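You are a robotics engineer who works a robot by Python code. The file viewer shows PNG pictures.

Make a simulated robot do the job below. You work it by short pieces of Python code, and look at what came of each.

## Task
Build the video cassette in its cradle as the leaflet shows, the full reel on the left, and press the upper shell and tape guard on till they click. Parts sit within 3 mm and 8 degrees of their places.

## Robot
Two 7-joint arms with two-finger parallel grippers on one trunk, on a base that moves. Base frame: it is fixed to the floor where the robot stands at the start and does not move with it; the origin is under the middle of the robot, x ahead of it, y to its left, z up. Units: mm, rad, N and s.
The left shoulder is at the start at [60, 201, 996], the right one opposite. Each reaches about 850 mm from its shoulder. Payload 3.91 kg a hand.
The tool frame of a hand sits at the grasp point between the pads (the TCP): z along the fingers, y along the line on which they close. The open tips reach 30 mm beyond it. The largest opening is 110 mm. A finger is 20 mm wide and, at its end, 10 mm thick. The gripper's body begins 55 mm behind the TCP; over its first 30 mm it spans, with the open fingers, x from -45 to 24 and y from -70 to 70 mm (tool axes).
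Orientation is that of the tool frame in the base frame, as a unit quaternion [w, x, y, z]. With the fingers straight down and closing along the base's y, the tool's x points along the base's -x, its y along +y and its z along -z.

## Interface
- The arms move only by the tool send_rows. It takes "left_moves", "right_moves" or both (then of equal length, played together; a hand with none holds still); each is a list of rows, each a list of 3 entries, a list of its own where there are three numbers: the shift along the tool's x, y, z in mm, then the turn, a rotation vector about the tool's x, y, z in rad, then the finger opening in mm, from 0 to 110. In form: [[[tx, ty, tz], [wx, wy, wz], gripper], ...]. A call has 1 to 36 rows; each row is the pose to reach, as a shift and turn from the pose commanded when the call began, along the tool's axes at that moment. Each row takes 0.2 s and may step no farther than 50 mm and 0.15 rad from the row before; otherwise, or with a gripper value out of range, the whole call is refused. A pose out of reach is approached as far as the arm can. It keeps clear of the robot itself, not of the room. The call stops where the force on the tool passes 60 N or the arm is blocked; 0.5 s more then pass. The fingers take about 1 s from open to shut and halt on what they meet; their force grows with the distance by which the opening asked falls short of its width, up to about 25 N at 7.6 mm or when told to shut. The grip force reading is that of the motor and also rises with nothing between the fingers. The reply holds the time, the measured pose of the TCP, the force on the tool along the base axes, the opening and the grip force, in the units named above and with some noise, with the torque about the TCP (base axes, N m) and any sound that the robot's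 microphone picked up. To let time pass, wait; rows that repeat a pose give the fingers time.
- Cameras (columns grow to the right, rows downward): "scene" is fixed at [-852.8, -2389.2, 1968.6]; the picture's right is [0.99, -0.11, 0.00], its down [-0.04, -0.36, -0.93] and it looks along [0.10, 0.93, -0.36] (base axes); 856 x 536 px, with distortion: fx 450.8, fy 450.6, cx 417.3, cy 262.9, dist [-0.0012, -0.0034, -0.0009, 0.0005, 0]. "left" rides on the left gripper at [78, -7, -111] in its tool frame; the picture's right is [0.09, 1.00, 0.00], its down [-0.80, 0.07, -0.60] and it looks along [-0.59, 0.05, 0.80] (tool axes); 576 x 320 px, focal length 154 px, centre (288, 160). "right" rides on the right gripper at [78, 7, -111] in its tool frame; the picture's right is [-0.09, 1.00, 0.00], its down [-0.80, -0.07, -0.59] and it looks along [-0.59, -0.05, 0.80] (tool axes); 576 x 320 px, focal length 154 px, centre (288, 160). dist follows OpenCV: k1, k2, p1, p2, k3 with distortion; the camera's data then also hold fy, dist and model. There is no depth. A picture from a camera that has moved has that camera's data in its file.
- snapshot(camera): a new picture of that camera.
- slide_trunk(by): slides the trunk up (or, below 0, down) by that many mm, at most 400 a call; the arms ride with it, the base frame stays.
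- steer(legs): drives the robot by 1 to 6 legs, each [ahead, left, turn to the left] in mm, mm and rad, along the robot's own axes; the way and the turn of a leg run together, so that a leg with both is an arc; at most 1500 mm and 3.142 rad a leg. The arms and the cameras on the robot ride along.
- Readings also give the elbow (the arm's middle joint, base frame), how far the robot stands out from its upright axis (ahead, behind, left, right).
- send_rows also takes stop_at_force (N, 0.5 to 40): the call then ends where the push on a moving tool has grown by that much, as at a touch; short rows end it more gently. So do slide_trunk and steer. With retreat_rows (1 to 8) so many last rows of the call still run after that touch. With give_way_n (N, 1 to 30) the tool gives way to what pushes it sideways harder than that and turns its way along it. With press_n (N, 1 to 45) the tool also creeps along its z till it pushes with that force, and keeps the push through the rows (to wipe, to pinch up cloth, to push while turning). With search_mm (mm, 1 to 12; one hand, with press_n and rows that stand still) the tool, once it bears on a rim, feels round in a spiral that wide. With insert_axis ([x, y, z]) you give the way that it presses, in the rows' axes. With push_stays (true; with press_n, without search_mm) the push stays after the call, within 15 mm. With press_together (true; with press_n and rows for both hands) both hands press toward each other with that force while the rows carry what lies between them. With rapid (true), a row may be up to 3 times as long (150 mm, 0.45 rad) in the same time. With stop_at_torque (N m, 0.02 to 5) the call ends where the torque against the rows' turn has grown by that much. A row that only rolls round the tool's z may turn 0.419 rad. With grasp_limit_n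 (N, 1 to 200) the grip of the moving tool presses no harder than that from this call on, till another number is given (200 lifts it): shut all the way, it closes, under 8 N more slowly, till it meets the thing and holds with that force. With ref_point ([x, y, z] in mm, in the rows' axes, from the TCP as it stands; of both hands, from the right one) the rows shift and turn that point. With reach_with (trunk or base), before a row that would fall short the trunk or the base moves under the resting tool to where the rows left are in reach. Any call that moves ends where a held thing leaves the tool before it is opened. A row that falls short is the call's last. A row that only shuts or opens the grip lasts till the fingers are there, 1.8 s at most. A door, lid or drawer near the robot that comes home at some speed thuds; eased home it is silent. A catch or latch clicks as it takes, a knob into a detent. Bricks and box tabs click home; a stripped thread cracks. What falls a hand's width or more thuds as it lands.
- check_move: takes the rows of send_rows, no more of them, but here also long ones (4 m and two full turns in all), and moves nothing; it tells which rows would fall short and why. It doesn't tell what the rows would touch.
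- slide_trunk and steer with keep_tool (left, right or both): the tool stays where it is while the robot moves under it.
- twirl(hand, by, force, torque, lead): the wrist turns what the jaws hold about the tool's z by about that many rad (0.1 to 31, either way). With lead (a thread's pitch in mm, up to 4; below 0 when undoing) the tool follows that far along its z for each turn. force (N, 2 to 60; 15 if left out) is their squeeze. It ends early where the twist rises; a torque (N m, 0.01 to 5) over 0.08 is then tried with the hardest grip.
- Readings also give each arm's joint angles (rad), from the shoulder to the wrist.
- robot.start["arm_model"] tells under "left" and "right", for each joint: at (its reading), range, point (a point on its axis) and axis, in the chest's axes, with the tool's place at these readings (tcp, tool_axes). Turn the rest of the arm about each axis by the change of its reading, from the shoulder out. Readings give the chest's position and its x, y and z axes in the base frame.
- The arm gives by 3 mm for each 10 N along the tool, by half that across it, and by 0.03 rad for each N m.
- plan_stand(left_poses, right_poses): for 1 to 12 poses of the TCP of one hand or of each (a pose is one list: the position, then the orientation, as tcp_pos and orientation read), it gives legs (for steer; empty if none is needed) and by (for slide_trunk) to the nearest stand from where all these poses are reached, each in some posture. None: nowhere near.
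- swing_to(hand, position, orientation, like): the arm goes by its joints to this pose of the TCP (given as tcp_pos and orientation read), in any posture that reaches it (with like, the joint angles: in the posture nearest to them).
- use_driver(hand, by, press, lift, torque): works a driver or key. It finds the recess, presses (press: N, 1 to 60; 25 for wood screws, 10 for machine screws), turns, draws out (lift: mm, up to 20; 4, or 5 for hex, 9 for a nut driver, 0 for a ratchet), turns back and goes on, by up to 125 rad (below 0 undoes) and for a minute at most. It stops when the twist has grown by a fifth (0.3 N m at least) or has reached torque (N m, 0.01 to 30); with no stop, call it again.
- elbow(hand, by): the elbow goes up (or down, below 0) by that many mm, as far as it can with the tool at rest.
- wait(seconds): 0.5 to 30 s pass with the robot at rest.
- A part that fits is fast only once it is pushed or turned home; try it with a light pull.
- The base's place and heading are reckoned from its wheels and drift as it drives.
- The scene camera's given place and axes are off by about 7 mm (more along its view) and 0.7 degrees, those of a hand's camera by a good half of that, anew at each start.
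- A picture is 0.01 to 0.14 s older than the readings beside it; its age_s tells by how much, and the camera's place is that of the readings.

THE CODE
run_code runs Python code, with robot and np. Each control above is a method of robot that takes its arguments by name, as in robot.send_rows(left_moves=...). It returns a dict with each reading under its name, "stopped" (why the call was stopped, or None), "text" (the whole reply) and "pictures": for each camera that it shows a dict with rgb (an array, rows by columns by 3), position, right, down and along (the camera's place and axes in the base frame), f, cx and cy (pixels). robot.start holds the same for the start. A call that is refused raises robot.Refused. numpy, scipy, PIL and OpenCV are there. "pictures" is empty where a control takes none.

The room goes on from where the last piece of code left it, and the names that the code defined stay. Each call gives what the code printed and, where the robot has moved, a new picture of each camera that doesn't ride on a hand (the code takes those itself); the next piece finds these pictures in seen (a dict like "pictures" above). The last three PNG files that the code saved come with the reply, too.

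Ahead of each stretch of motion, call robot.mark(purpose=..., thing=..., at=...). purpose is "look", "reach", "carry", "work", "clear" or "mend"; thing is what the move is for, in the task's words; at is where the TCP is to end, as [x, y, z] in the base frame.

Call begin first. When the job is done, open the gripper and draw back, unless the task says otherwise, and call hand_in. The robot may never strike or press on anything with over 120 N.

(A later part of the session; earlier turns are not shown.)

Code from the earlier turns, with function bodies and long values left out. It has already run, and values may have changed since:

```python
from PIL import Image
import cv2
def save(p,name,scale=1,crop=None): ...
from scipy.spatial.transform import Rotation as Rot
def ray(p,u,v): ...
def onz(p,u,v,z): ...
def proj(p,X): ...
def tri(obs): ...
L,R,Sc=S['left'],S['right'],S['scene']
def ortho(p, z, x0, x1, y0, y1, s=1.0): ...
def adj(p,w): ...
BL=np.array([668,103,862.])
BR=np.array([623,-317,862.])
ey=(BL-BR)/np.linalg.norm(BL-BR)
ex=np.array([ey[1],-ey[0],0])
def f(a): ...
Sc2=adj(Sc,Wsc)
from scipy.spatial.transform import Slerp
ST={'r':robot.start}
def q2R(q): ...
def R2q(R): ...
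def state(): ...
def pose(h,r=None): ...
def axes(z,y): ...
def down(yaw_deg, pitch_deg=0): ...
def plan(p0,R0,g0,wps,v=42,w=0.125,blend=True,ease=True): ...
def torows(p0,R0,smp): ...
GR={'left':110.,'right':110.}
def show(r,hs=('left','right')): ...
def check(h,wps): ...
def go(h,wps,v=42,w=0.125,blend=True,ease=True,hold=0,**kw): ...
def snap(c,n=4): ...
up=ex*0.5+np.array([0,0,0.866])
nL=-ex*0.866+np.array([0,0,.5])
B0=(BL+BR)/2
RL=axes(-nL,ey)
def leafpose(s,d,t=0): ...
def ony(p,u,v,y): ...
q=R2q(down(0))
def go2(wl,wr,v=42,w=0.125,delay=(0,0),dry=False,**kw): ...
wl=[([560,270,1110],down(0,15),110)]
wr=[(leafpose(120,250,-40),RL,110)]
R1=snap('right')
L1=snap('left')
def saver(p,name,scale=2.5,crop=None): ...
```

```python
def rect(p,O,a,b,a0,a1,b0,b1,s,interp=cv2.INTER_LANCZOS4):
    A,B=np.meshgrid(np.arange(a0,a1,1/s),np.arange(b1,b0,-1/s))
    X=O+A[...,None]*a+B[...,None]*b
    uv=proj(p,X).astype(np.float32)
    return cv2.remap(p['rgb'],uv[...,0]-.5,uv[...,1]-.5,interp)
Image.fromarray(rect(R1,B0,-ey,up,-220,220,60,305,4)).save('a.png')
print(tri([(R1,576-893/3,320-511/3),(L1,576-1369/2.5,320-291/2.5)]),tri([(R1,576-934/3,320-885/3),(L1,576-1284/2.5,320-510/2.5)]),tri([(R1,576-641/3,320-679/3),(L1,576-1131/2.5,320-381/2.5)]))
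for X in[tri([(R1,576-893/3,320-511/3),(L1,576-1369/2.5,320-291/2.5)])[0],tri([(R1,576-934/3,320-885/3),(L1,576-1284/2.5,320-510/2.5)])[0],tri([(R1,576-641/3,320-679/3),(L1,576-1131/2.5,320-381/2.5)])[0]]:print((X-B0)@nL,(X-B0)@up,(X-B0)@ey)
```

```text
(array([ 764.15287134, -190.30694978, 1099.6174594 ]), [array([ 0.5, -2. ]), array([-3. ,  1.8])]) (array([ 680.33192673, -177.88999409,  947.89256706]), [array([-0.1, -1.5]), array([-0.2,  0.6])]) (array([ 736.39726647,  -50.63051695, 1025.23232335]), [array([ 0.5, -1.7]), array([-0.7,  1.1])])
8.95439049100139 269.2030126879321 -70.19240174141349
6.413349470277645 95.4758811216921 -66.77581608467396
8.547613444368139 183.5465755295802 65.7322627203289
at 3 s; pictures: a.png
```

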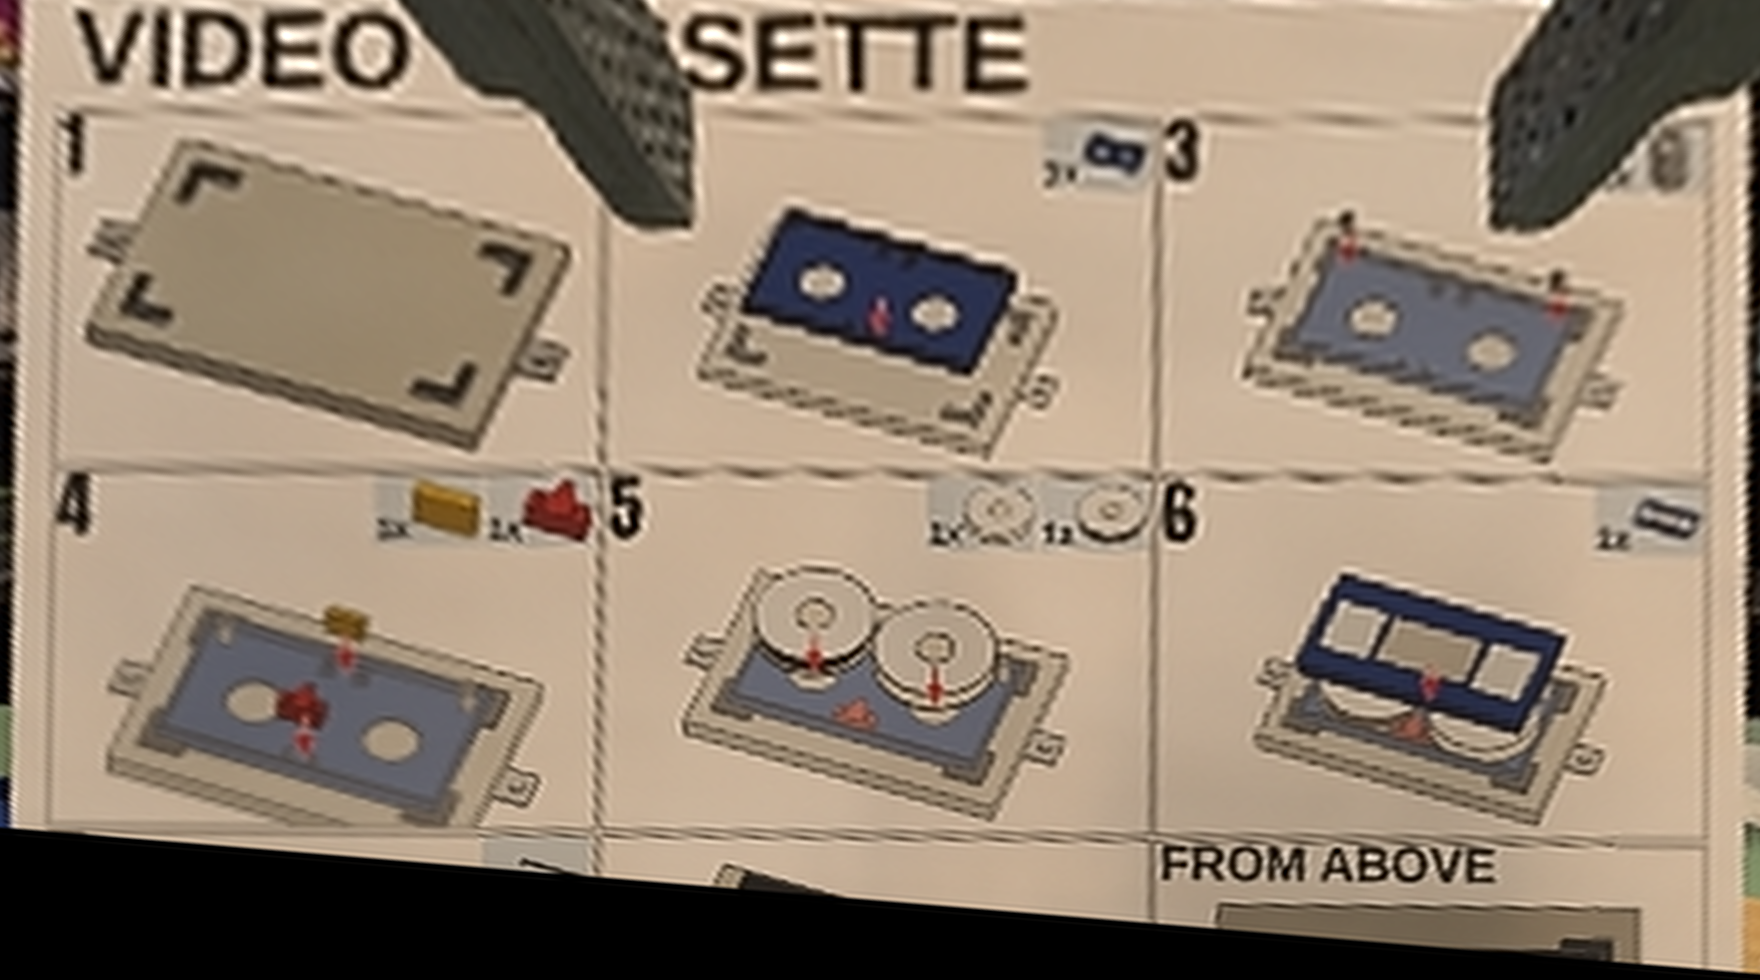

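```python
p=leafpose(112,170,85)
robot.mark(purpose='look',thing='leaflet',at=p.tolist())
go('right',[(p,RL,110)])
R2=snap('right')
B1=B0+nL*7
saver(R2,'r.png',3,(0,0,576,190))
Image.fromarray(rect(R2,B1,-ey,up,-210,75,85,195,6)).save('a.png')
```

```text
right [ 697.5  -33.7 1057.6] z [ 0.861 -0.092 -0.501] yaw -6.16 F [-0.6, 1.0, 0.6] T [-0.01, -0.02, 0.01] w 110.0 gf 0.1
t 5.2 stopped None ["right joints allow a turn about the tool's z of: [3.142, -4.363]"]
at 5 s; pictures: scene, r.png, a.png
```

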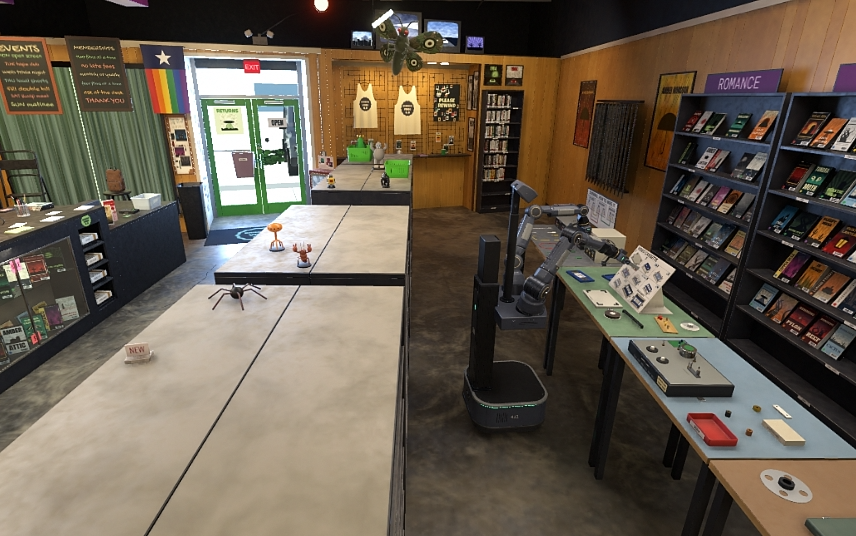

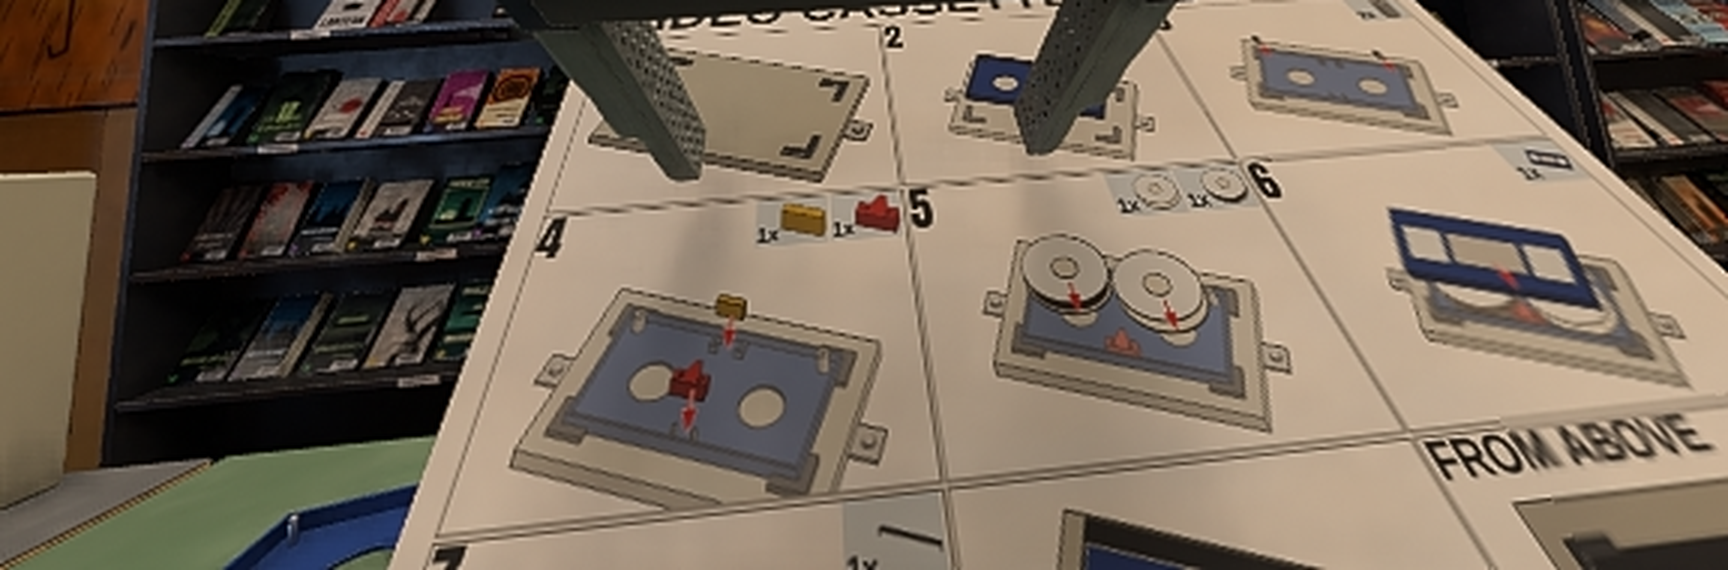

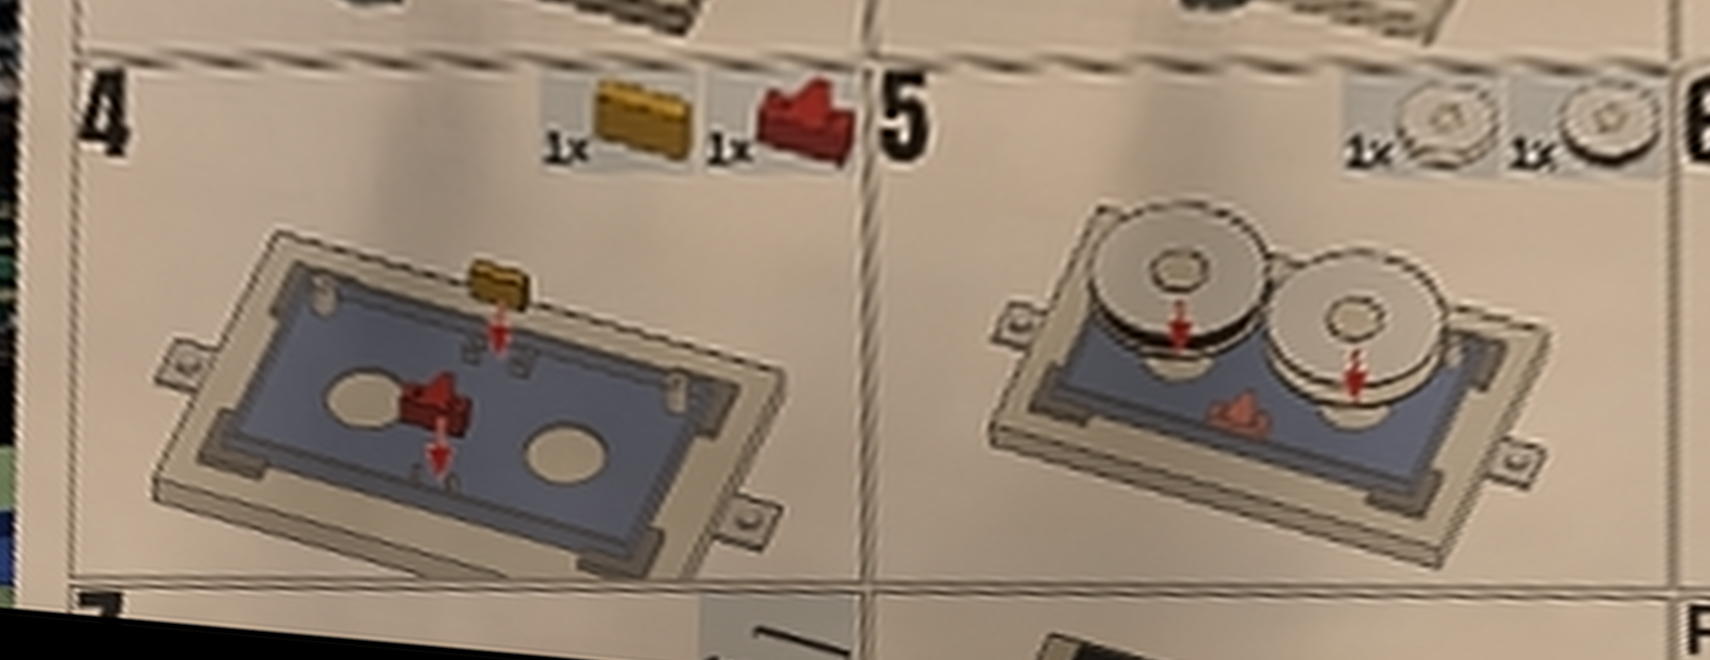

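```python
Image.fromarray(rect(R2,B1,-ey,up,-190,-60,95,190,12)).save('b.png')
p=leafpose(20,170,20)
robot.mark(purpose='look',thing='leaflet',at=p.tolist())
go('right',[(p,RL,110)])
R3=snap('right')
saver(R3,'r.png',3,(0,0,576,190))
Image.fromarray(rect(R3,B1,-ey,up,-210,210,-5,105,4.5)).save('a.png')
```

```text
right [644.9 -92.2 973.7] z [ 0.863 -0.089 -0.497] yaw -6.0 F [0.4, 0.2, -0.4] T [-0.01, 0.01, 0.01] w 110.0 gf 0.2
t 6.5 stopped None ["right joints allow a turn about the tool's z of: [1.047, -6.283]"]
at 6 s; pictures: scene, b.png, r.png, a.png
```

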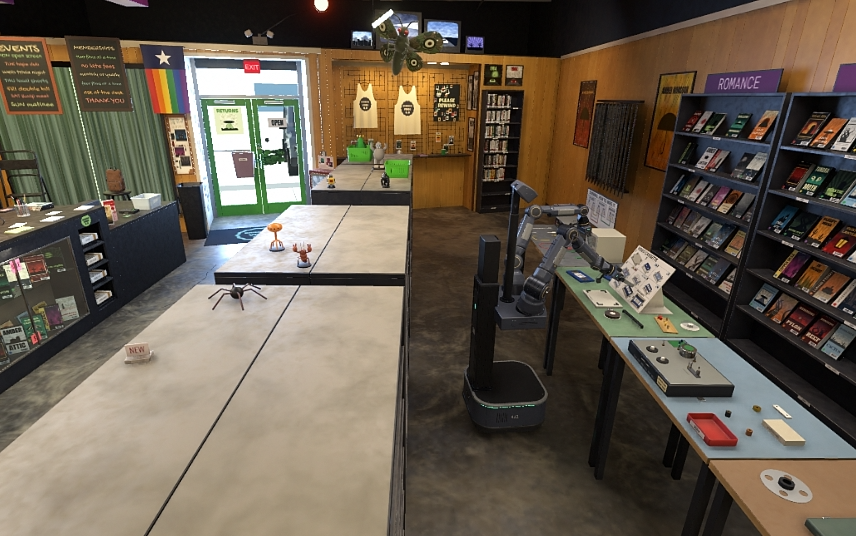

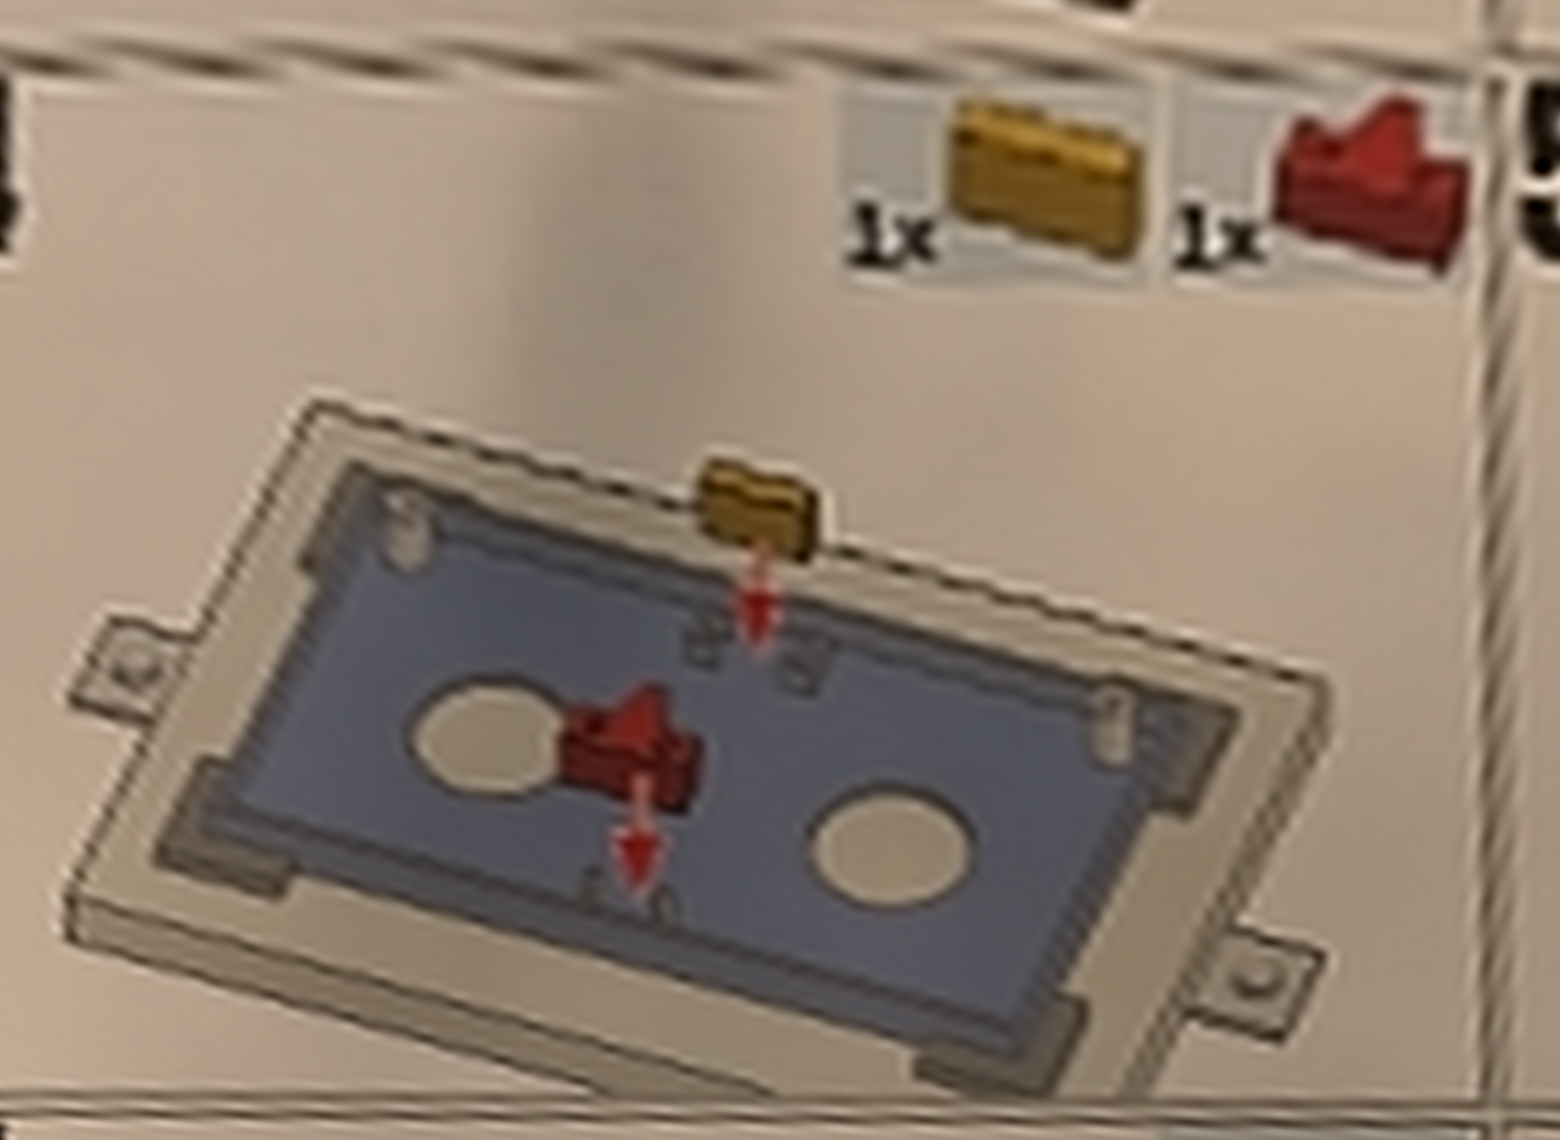

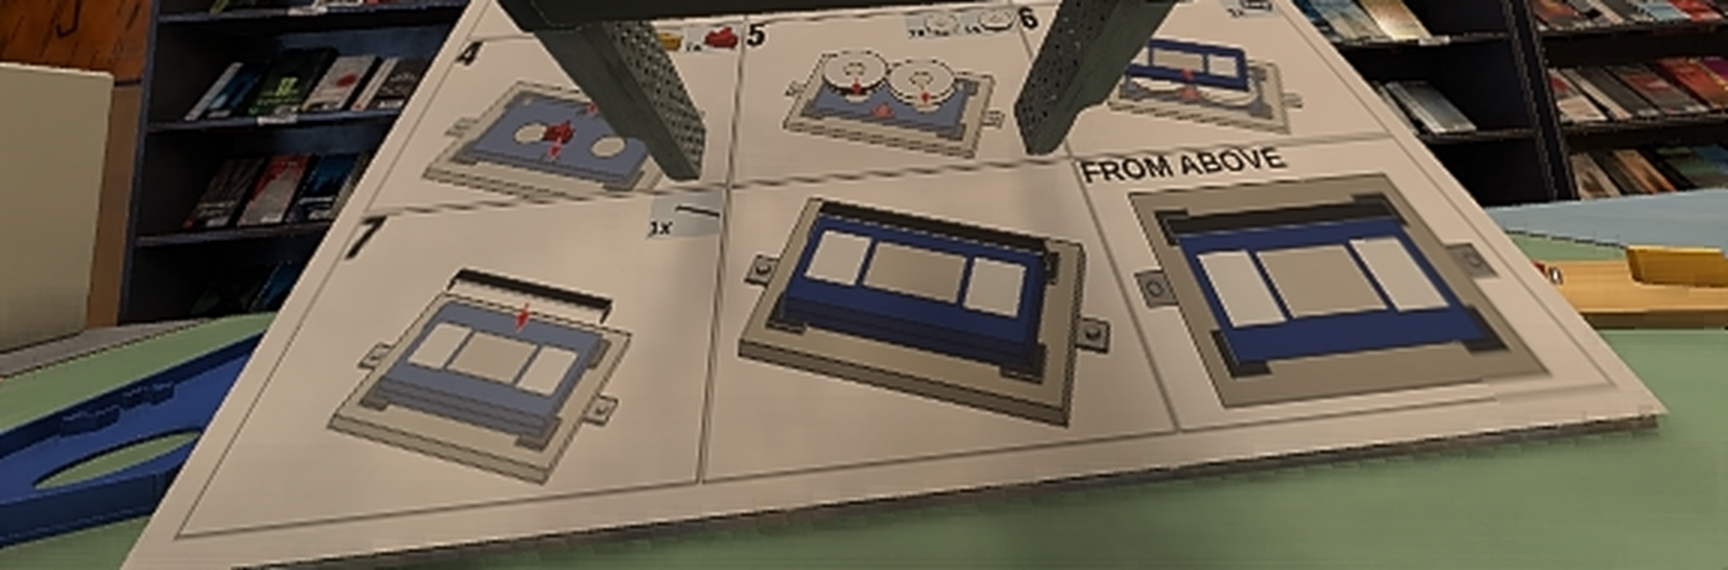

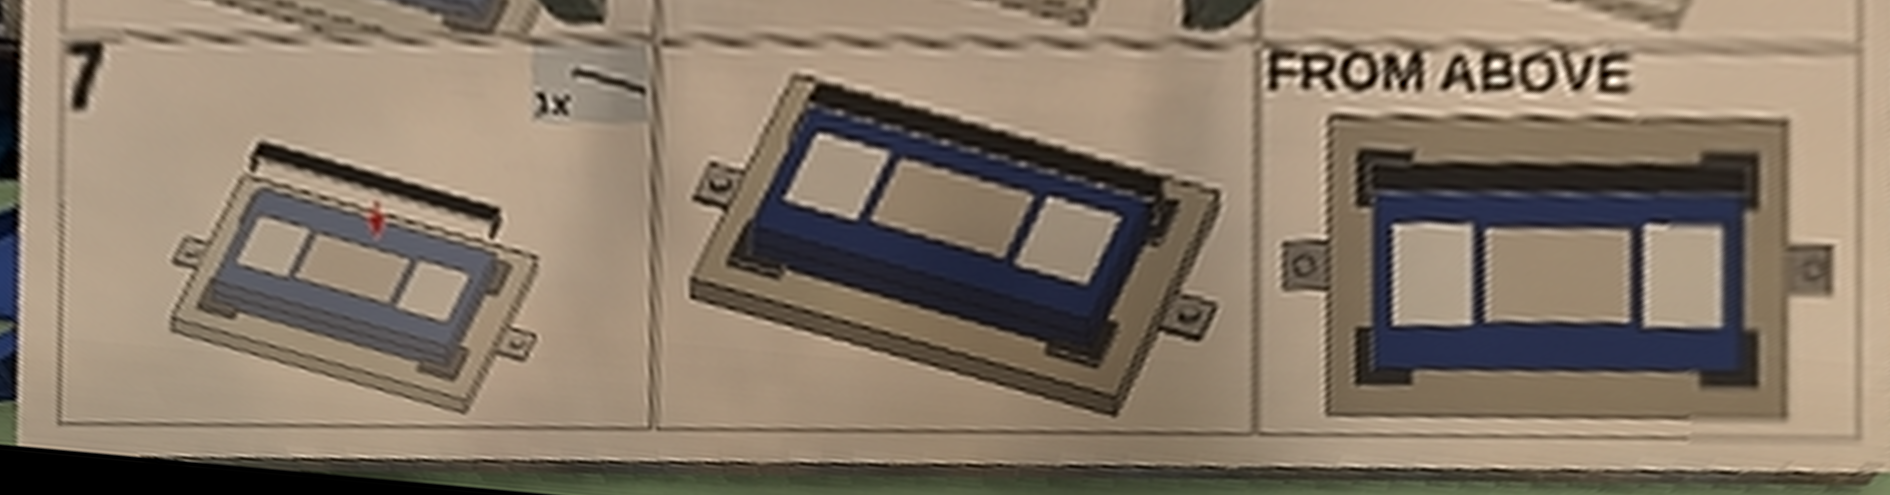

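```python
Image.fromarray(rect(R3,B1,-ey,up,-185,70,5,98,7.5)).save('a.png')
Image.fromarray(np.hstack([ortho(L1,863,680,920,110,290,4),ortho(R3,863,680,920,110,290,4)])).save('b.png')
saver(R1,'c.png',9,(0,0,170,75))
```

```text
at 6 s; pictures: a.png, b.png, c.png
```

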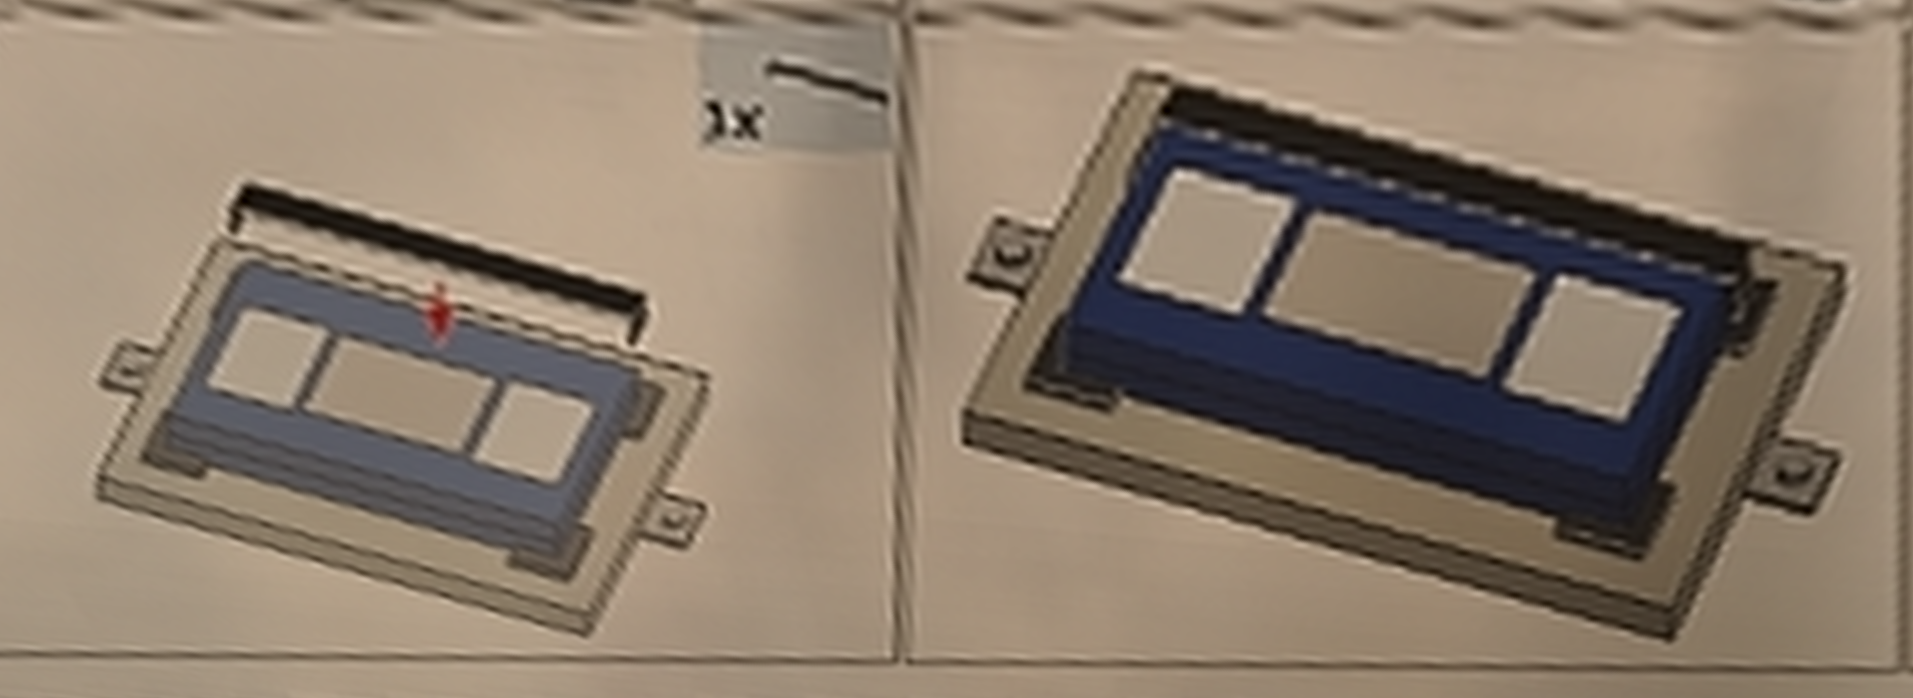

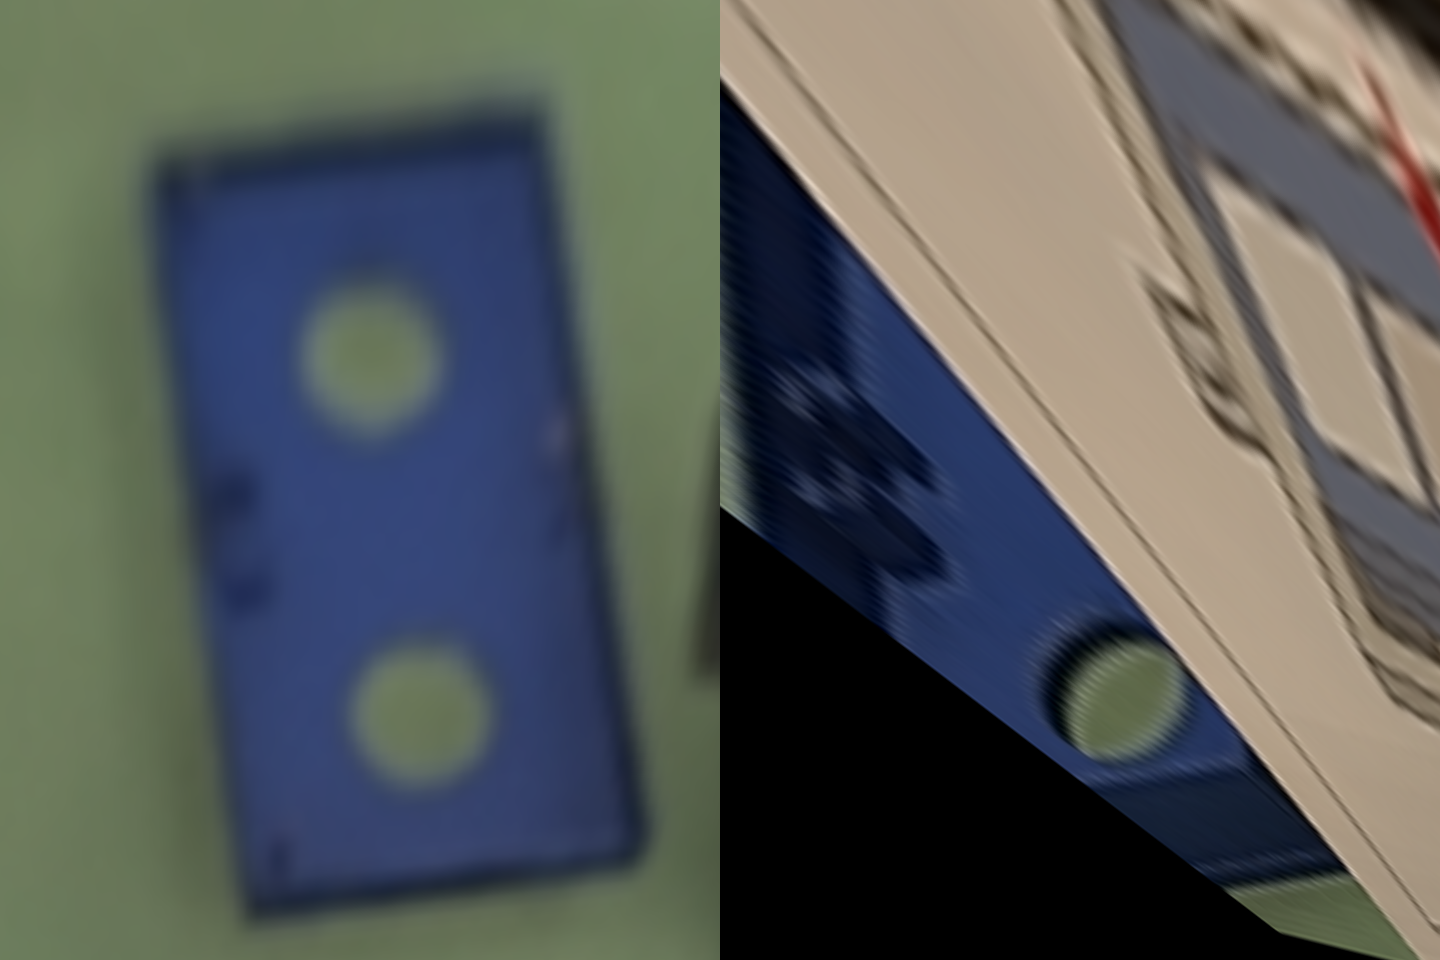

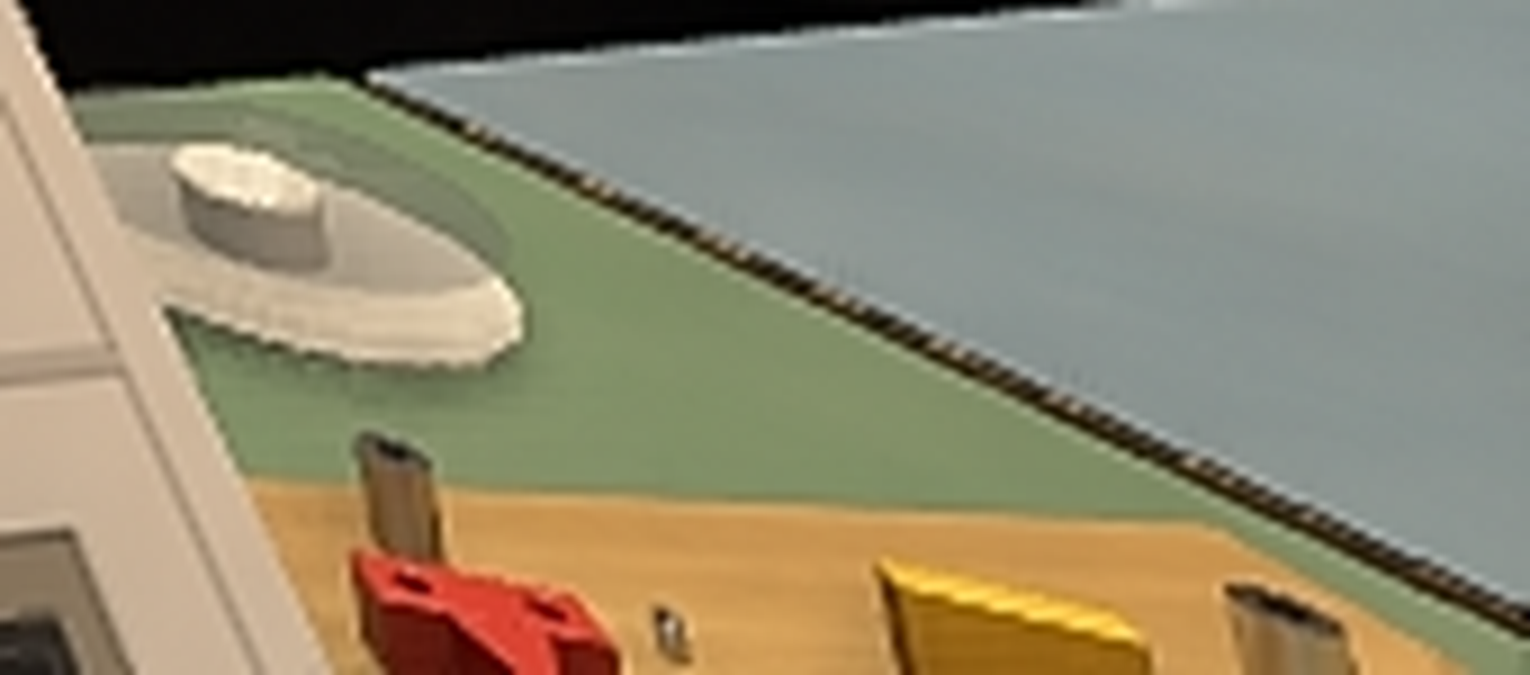

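```python
AM=robot.start['arm_model']
def fk(h,q):
    m=AM[h];T=np.eye(4);pts=[]
    for i in range(7):
        a=np.array(m['axis'][i]);a/=np.linalg.norm(a);p=np.array(m['point'][i])
        pts.append(T[:3,:3]@p+T[:3,3])
        Q=Rot.from_rotvec(a*(q[i]-m['at'][i])).as_matrix();E=np.eye(4);E[:3,:3]=Q;E[:3,3]=p-Q@p;T=T@E
    return T[:3,:3]@np.array(m['tcp'])+T[:3,3],T[:3,:3]@np.array(m['tool_axes']).T,np.array(pts)
r=ST['r'];print(r['text'])
for h in('left','right'):
    p,M,_=fk(h,r[h+'_joint angles']);print(np.array(r['chest position'])+np.array(r['chest axes']).T@p)
for bx,by in[(150,-80),(130,-80),(110,-100)]:
    o=np.array([bx,by,0])
    print(bx,by)
    check('right',[([600,-350,1080]-o,down(0,15),110),([794,-489,1000]-o,down(-10),110),([794,-489,892]-o,down(-10),110)])
    check('left',[([790,191,1000]-o,down(8),110),([790,191,892]-o,down(8),110),([790,191,950]-o,down(8),110),([560,180,980]-o,down(-30),110),([507,-120,950]-o,down(-96),110),([507,-120,900]-o,down(-96),110)])
```

```text
t: 6.5
left_tcp_pos: [558.7, 271.1, 1108.6]
left_orientation: [0.131, 0.0, 0.991, -0.001]
left_contact_force: [0.2, 0.7, 0.0]
left_wrist_torque: [-0.01, 0.03, 0.03]
left_gripper_width: 110.2
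left_gripper_force: 0.0
left_joint angles: [-0.199, 0.407, -0.168, 1.143, -0.29, 1.347, 0.037]
left_elbow: [191.2, 284.2, 1298.6]
right_tcp_pos: [644.9, -92.2, 973.7]
right_orientation: [0.501, 0.046, 0.864, -0.025]
right_contact_force: [0.4, 0.2, -0.4]
right_wrist_torque: [-0.01, 0.01, 0.01]
right_gripper_width: 110.0
right_gripper_force: 0.2
right_joint angles: [-0.745, 0.775, -0.571, 1.688, -1.946, 0.339, 2.222]
right_elbow: [231.3, -135.3, 1279.9]
right joints allow a turn about the tool's z of: [1.047, -6.283]
trunk travel left (down, up): [-440.0, 150.0]
robot x, y, heading: [-1.3, -0.9, -0.001]
stands out: [682.0, 287.0, 345.0, 299.0]
chest position: [1.6, 0.6, 996.2]
chest axes: [[1.0, 0.0, -0.0022], [0.0, 1.0, -0.0004], [0.0022, 0.0004, 1.0]]
[ 556.94759359  273.2912205  1110.79956502]
[642.8848235  -93.10849039 974.89622211]
150 -80
17 every row is in reach
25 left hand would fall short: row 23, 24, 25 (row 23: the arm would meet the other arm; short by 18.0 mm and 0.07 rad; the last pose is in reach with the trunk moved by 50.0 mm; with reach_with the robot looks for a place from which the rows are in reach)
130 -80
17 right hand would fall short: row 13, 14, 15 (row 13: joint 4 at its end (1 is at the shoulder); short by 4.0 mm and 0.0 rad; another posture of the arm reaches the last pose; with reach_with the robot looks for a place from which the rows are in reach)
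25 left hand would fall short: row 23, 24, 25 (row 23: the arm would meet the other arm; short by 24.0 mm and 0.105 rad; the last pose is in reach with the trunk moved by 50.0 mm; with reach_with the robot looks for a place from which the rows are in reach)
110 -100
17 right hand would fall short: row 13, 14, 15, 16, 17 (row 13: joint 4 at its end (1 is at the shoulder); short by 18.0 mm and 0.017 rad; the last pose is in reach with the trunk moved by 100.0 mm; with reach_with the robot looks for a place from which the rows are in reach)
26 left hand would fall short: row 24, 25, 26 (row 24: the arm would meet the other arm; short by 6.0 mm and 0.017 rad; the last pose is in reach with the trunk moved by 50.0 mm; with reach_with the robot looks for a place from which the rows are in reach)
at 6 s; pictures: scene
```

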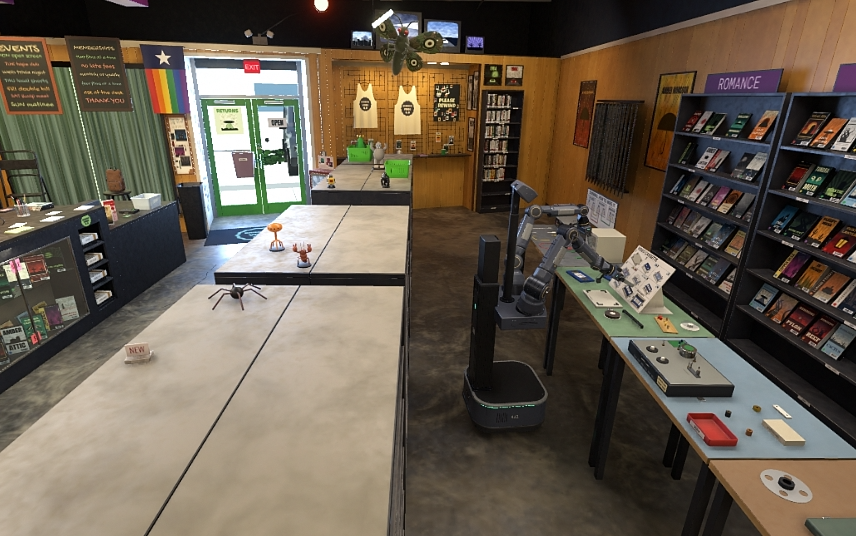

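```python
print('leg',onz(R,680/2.5,183/2.5,0),onz(R,990/2.5,197/2.5,0),'base',onz(R,775/2.5,20/2.5,250),onz(R,900/2.5,105/2.5,250))
robot.mark(purpose='reach',thing='guide rollers',at=[490,-300,1020])
go('right',[([570,-160,1020],down(-6,35),110),([490,-300,1020],down(-6),110)])
R4=snap('right')
saver(R4,'r.png',3,(0,0,576,190))
Image.fromarray(ortho(R4,872,350,700,-560,20,3)).save('a.png')
print(ST['r']['right_joint angles'],ST['r']['right_elbow'])
```

```text
leg [ 370.02313069 -493.73416891    0.        ] [485.82673962 398.39946681   0.        ] base [  91.41607064 -251.32143648  250.        ] [241.16781319   5.15490742 250.        ]
right [ 491.2 -299.8 1021.7] z [ 0.004  0.002 -1.   ] yaw -5.96 F [0.3, -0.4, 0.5] T [-0.02, -0.01, 0.01] w 110.0 gf 0.0
t 9.2 stopped None ["right joints allow a turn about the tool's z of: [3.84, -3.316]"]
[-0.045, 0.37, -0.105, 1.407, -0.319, 1.354, 0.119] [182.9, -302.8, 1295.5]
at 9 s; pictures: scene, r.png, a.png
```

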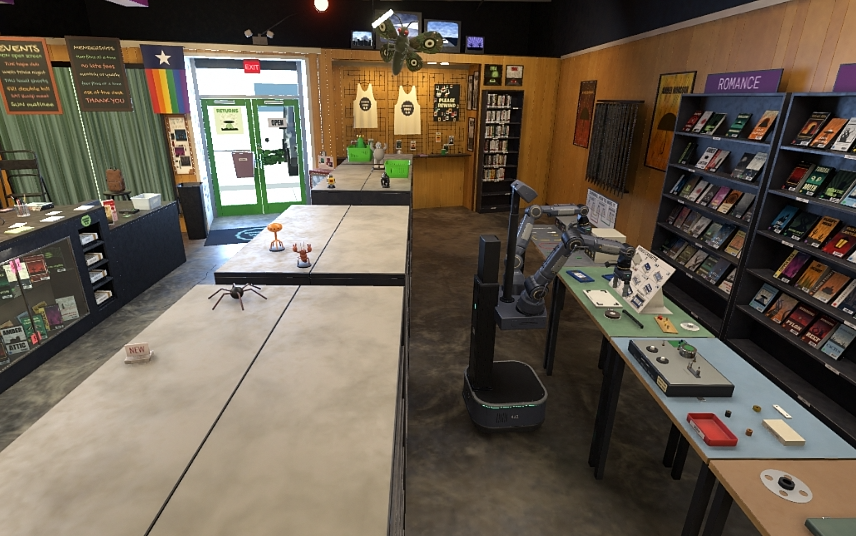

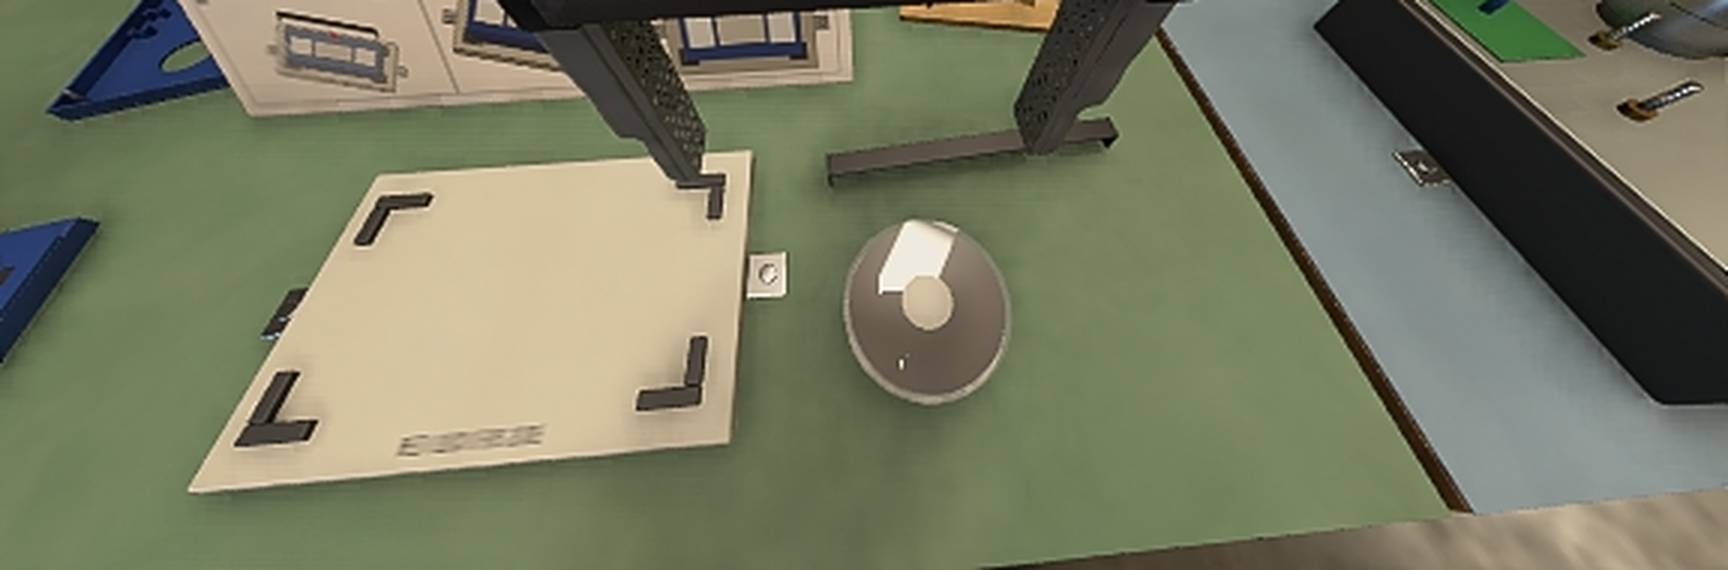

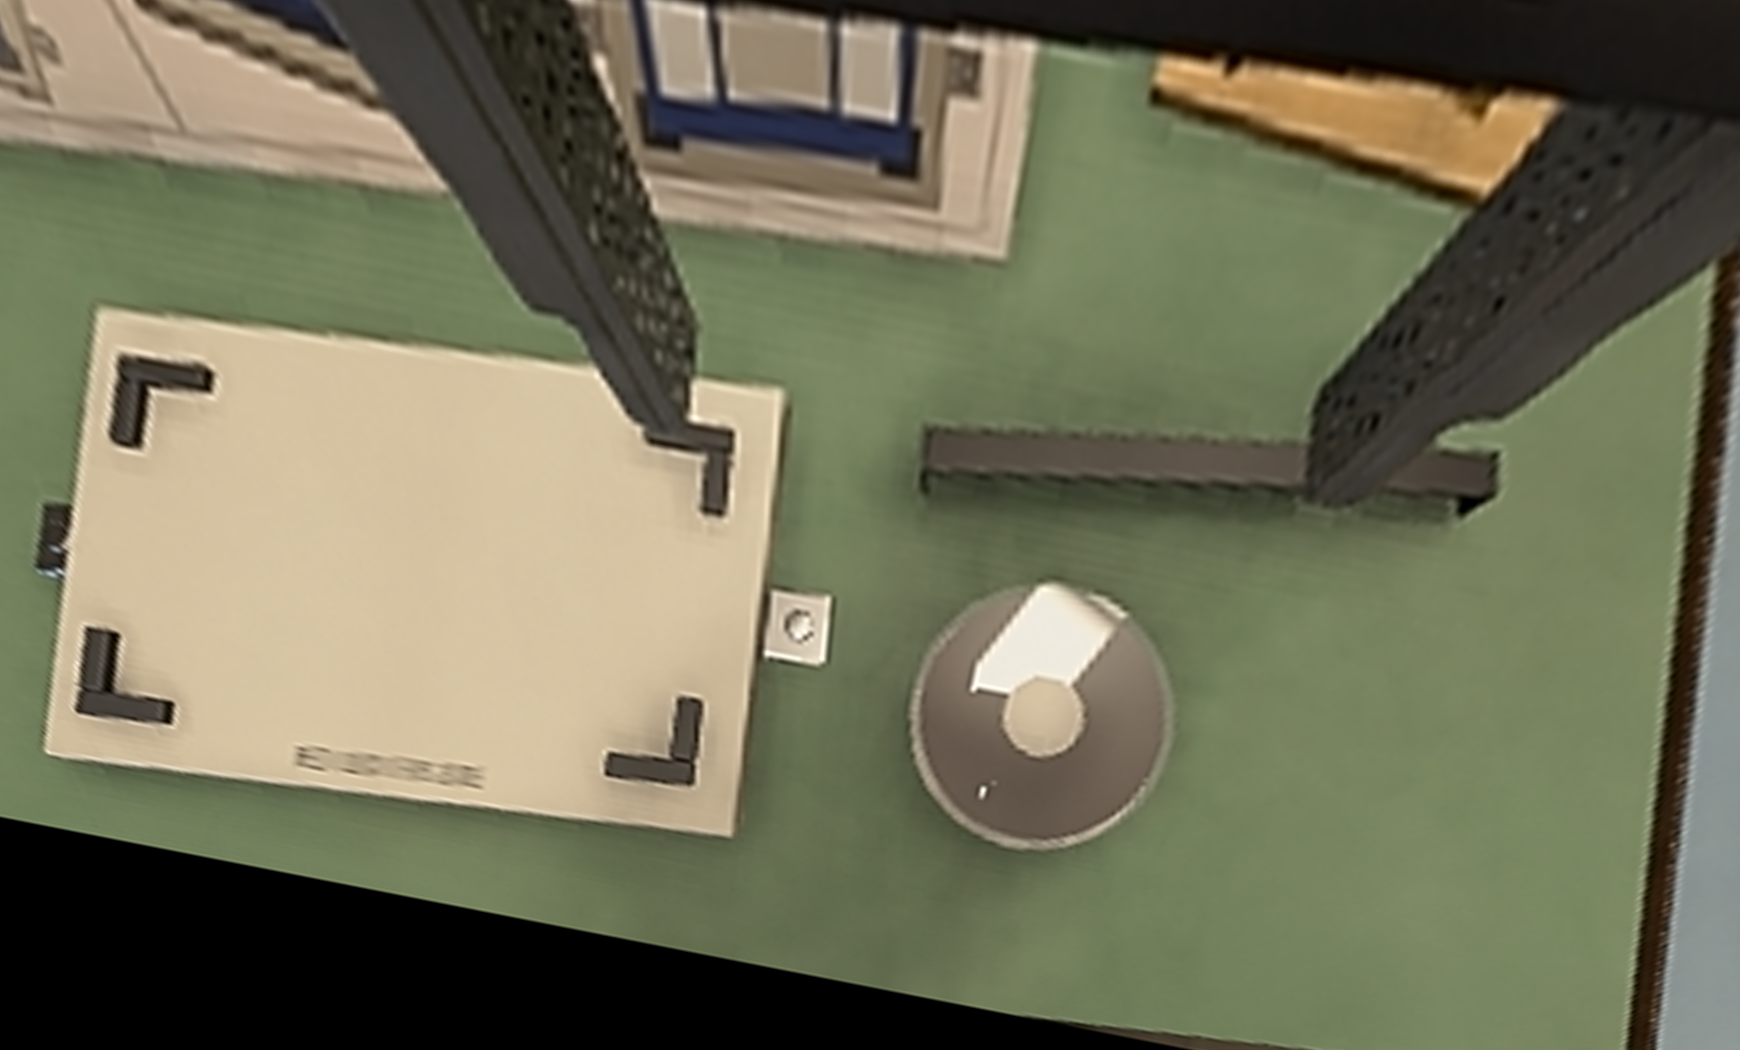

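```python
robot.mark(purpose='reach',thing='lower shell',at=[709,161,1108])
r=robot.steer(legs=[[150,-105,0]]);ST['r']=r
print(r['text'])
R5=snap('right');L5=snap('left')
saver(R5,'r.png',3,(0,0,576,190));saver(L5,'l.png',3,(0,0,576,190))
```

```text
t: 11.1
left_tcp_pos: [710.8, 162.7, 1109.8]
left_orientation: [0.131, 0.001, 0.991, -0.001]
left_contact_force: [0.8, 0.2, 0.0]
left_wrist_torque: [0.04, 0.0, 0.01]
left_gripper_width: 110.2
left_gripper_force: 0.0
left_joint angles: [-0.199, 0.407, -0.168, 1.143, -0.29, 1.346, 0.037]
left_elbow: [343.4, 171.2, 1297.4]
right_tcp_pos: [640.9, -407.2, 1021.6]
right_orientation: [-0.002, 0.054, 0.999, -0.001]
right_contact_force: [-0.4, -0.3, -0.8]
right_wrist_torque: [0.0, 0.02, 0.0]
right_gripper_width: 110.0
right_gripper_force: 0.0
right_joint angles: [-0.047, 0.377, -0.105, 1.398, -0.319, 1.363, 0.12]
right_elbow: [337.5, -408.7, 1293.1]
trunk travel left (down, up): [-440.0, 150.0]
robot x, y, heading: [153.4, -107.9, -0.006]
stands out: [587.0, 287.0, 344.0, 370.0]
chest position: [152.4, -106.8, 995.7]
chest axes: [[1.0, -0.0016, -0.0022], [0.0016, 1.0, 0.0002], [0.0022, -0.0002, 1.0]]
at 11 s; pictures: scene, r.png, l.png
```

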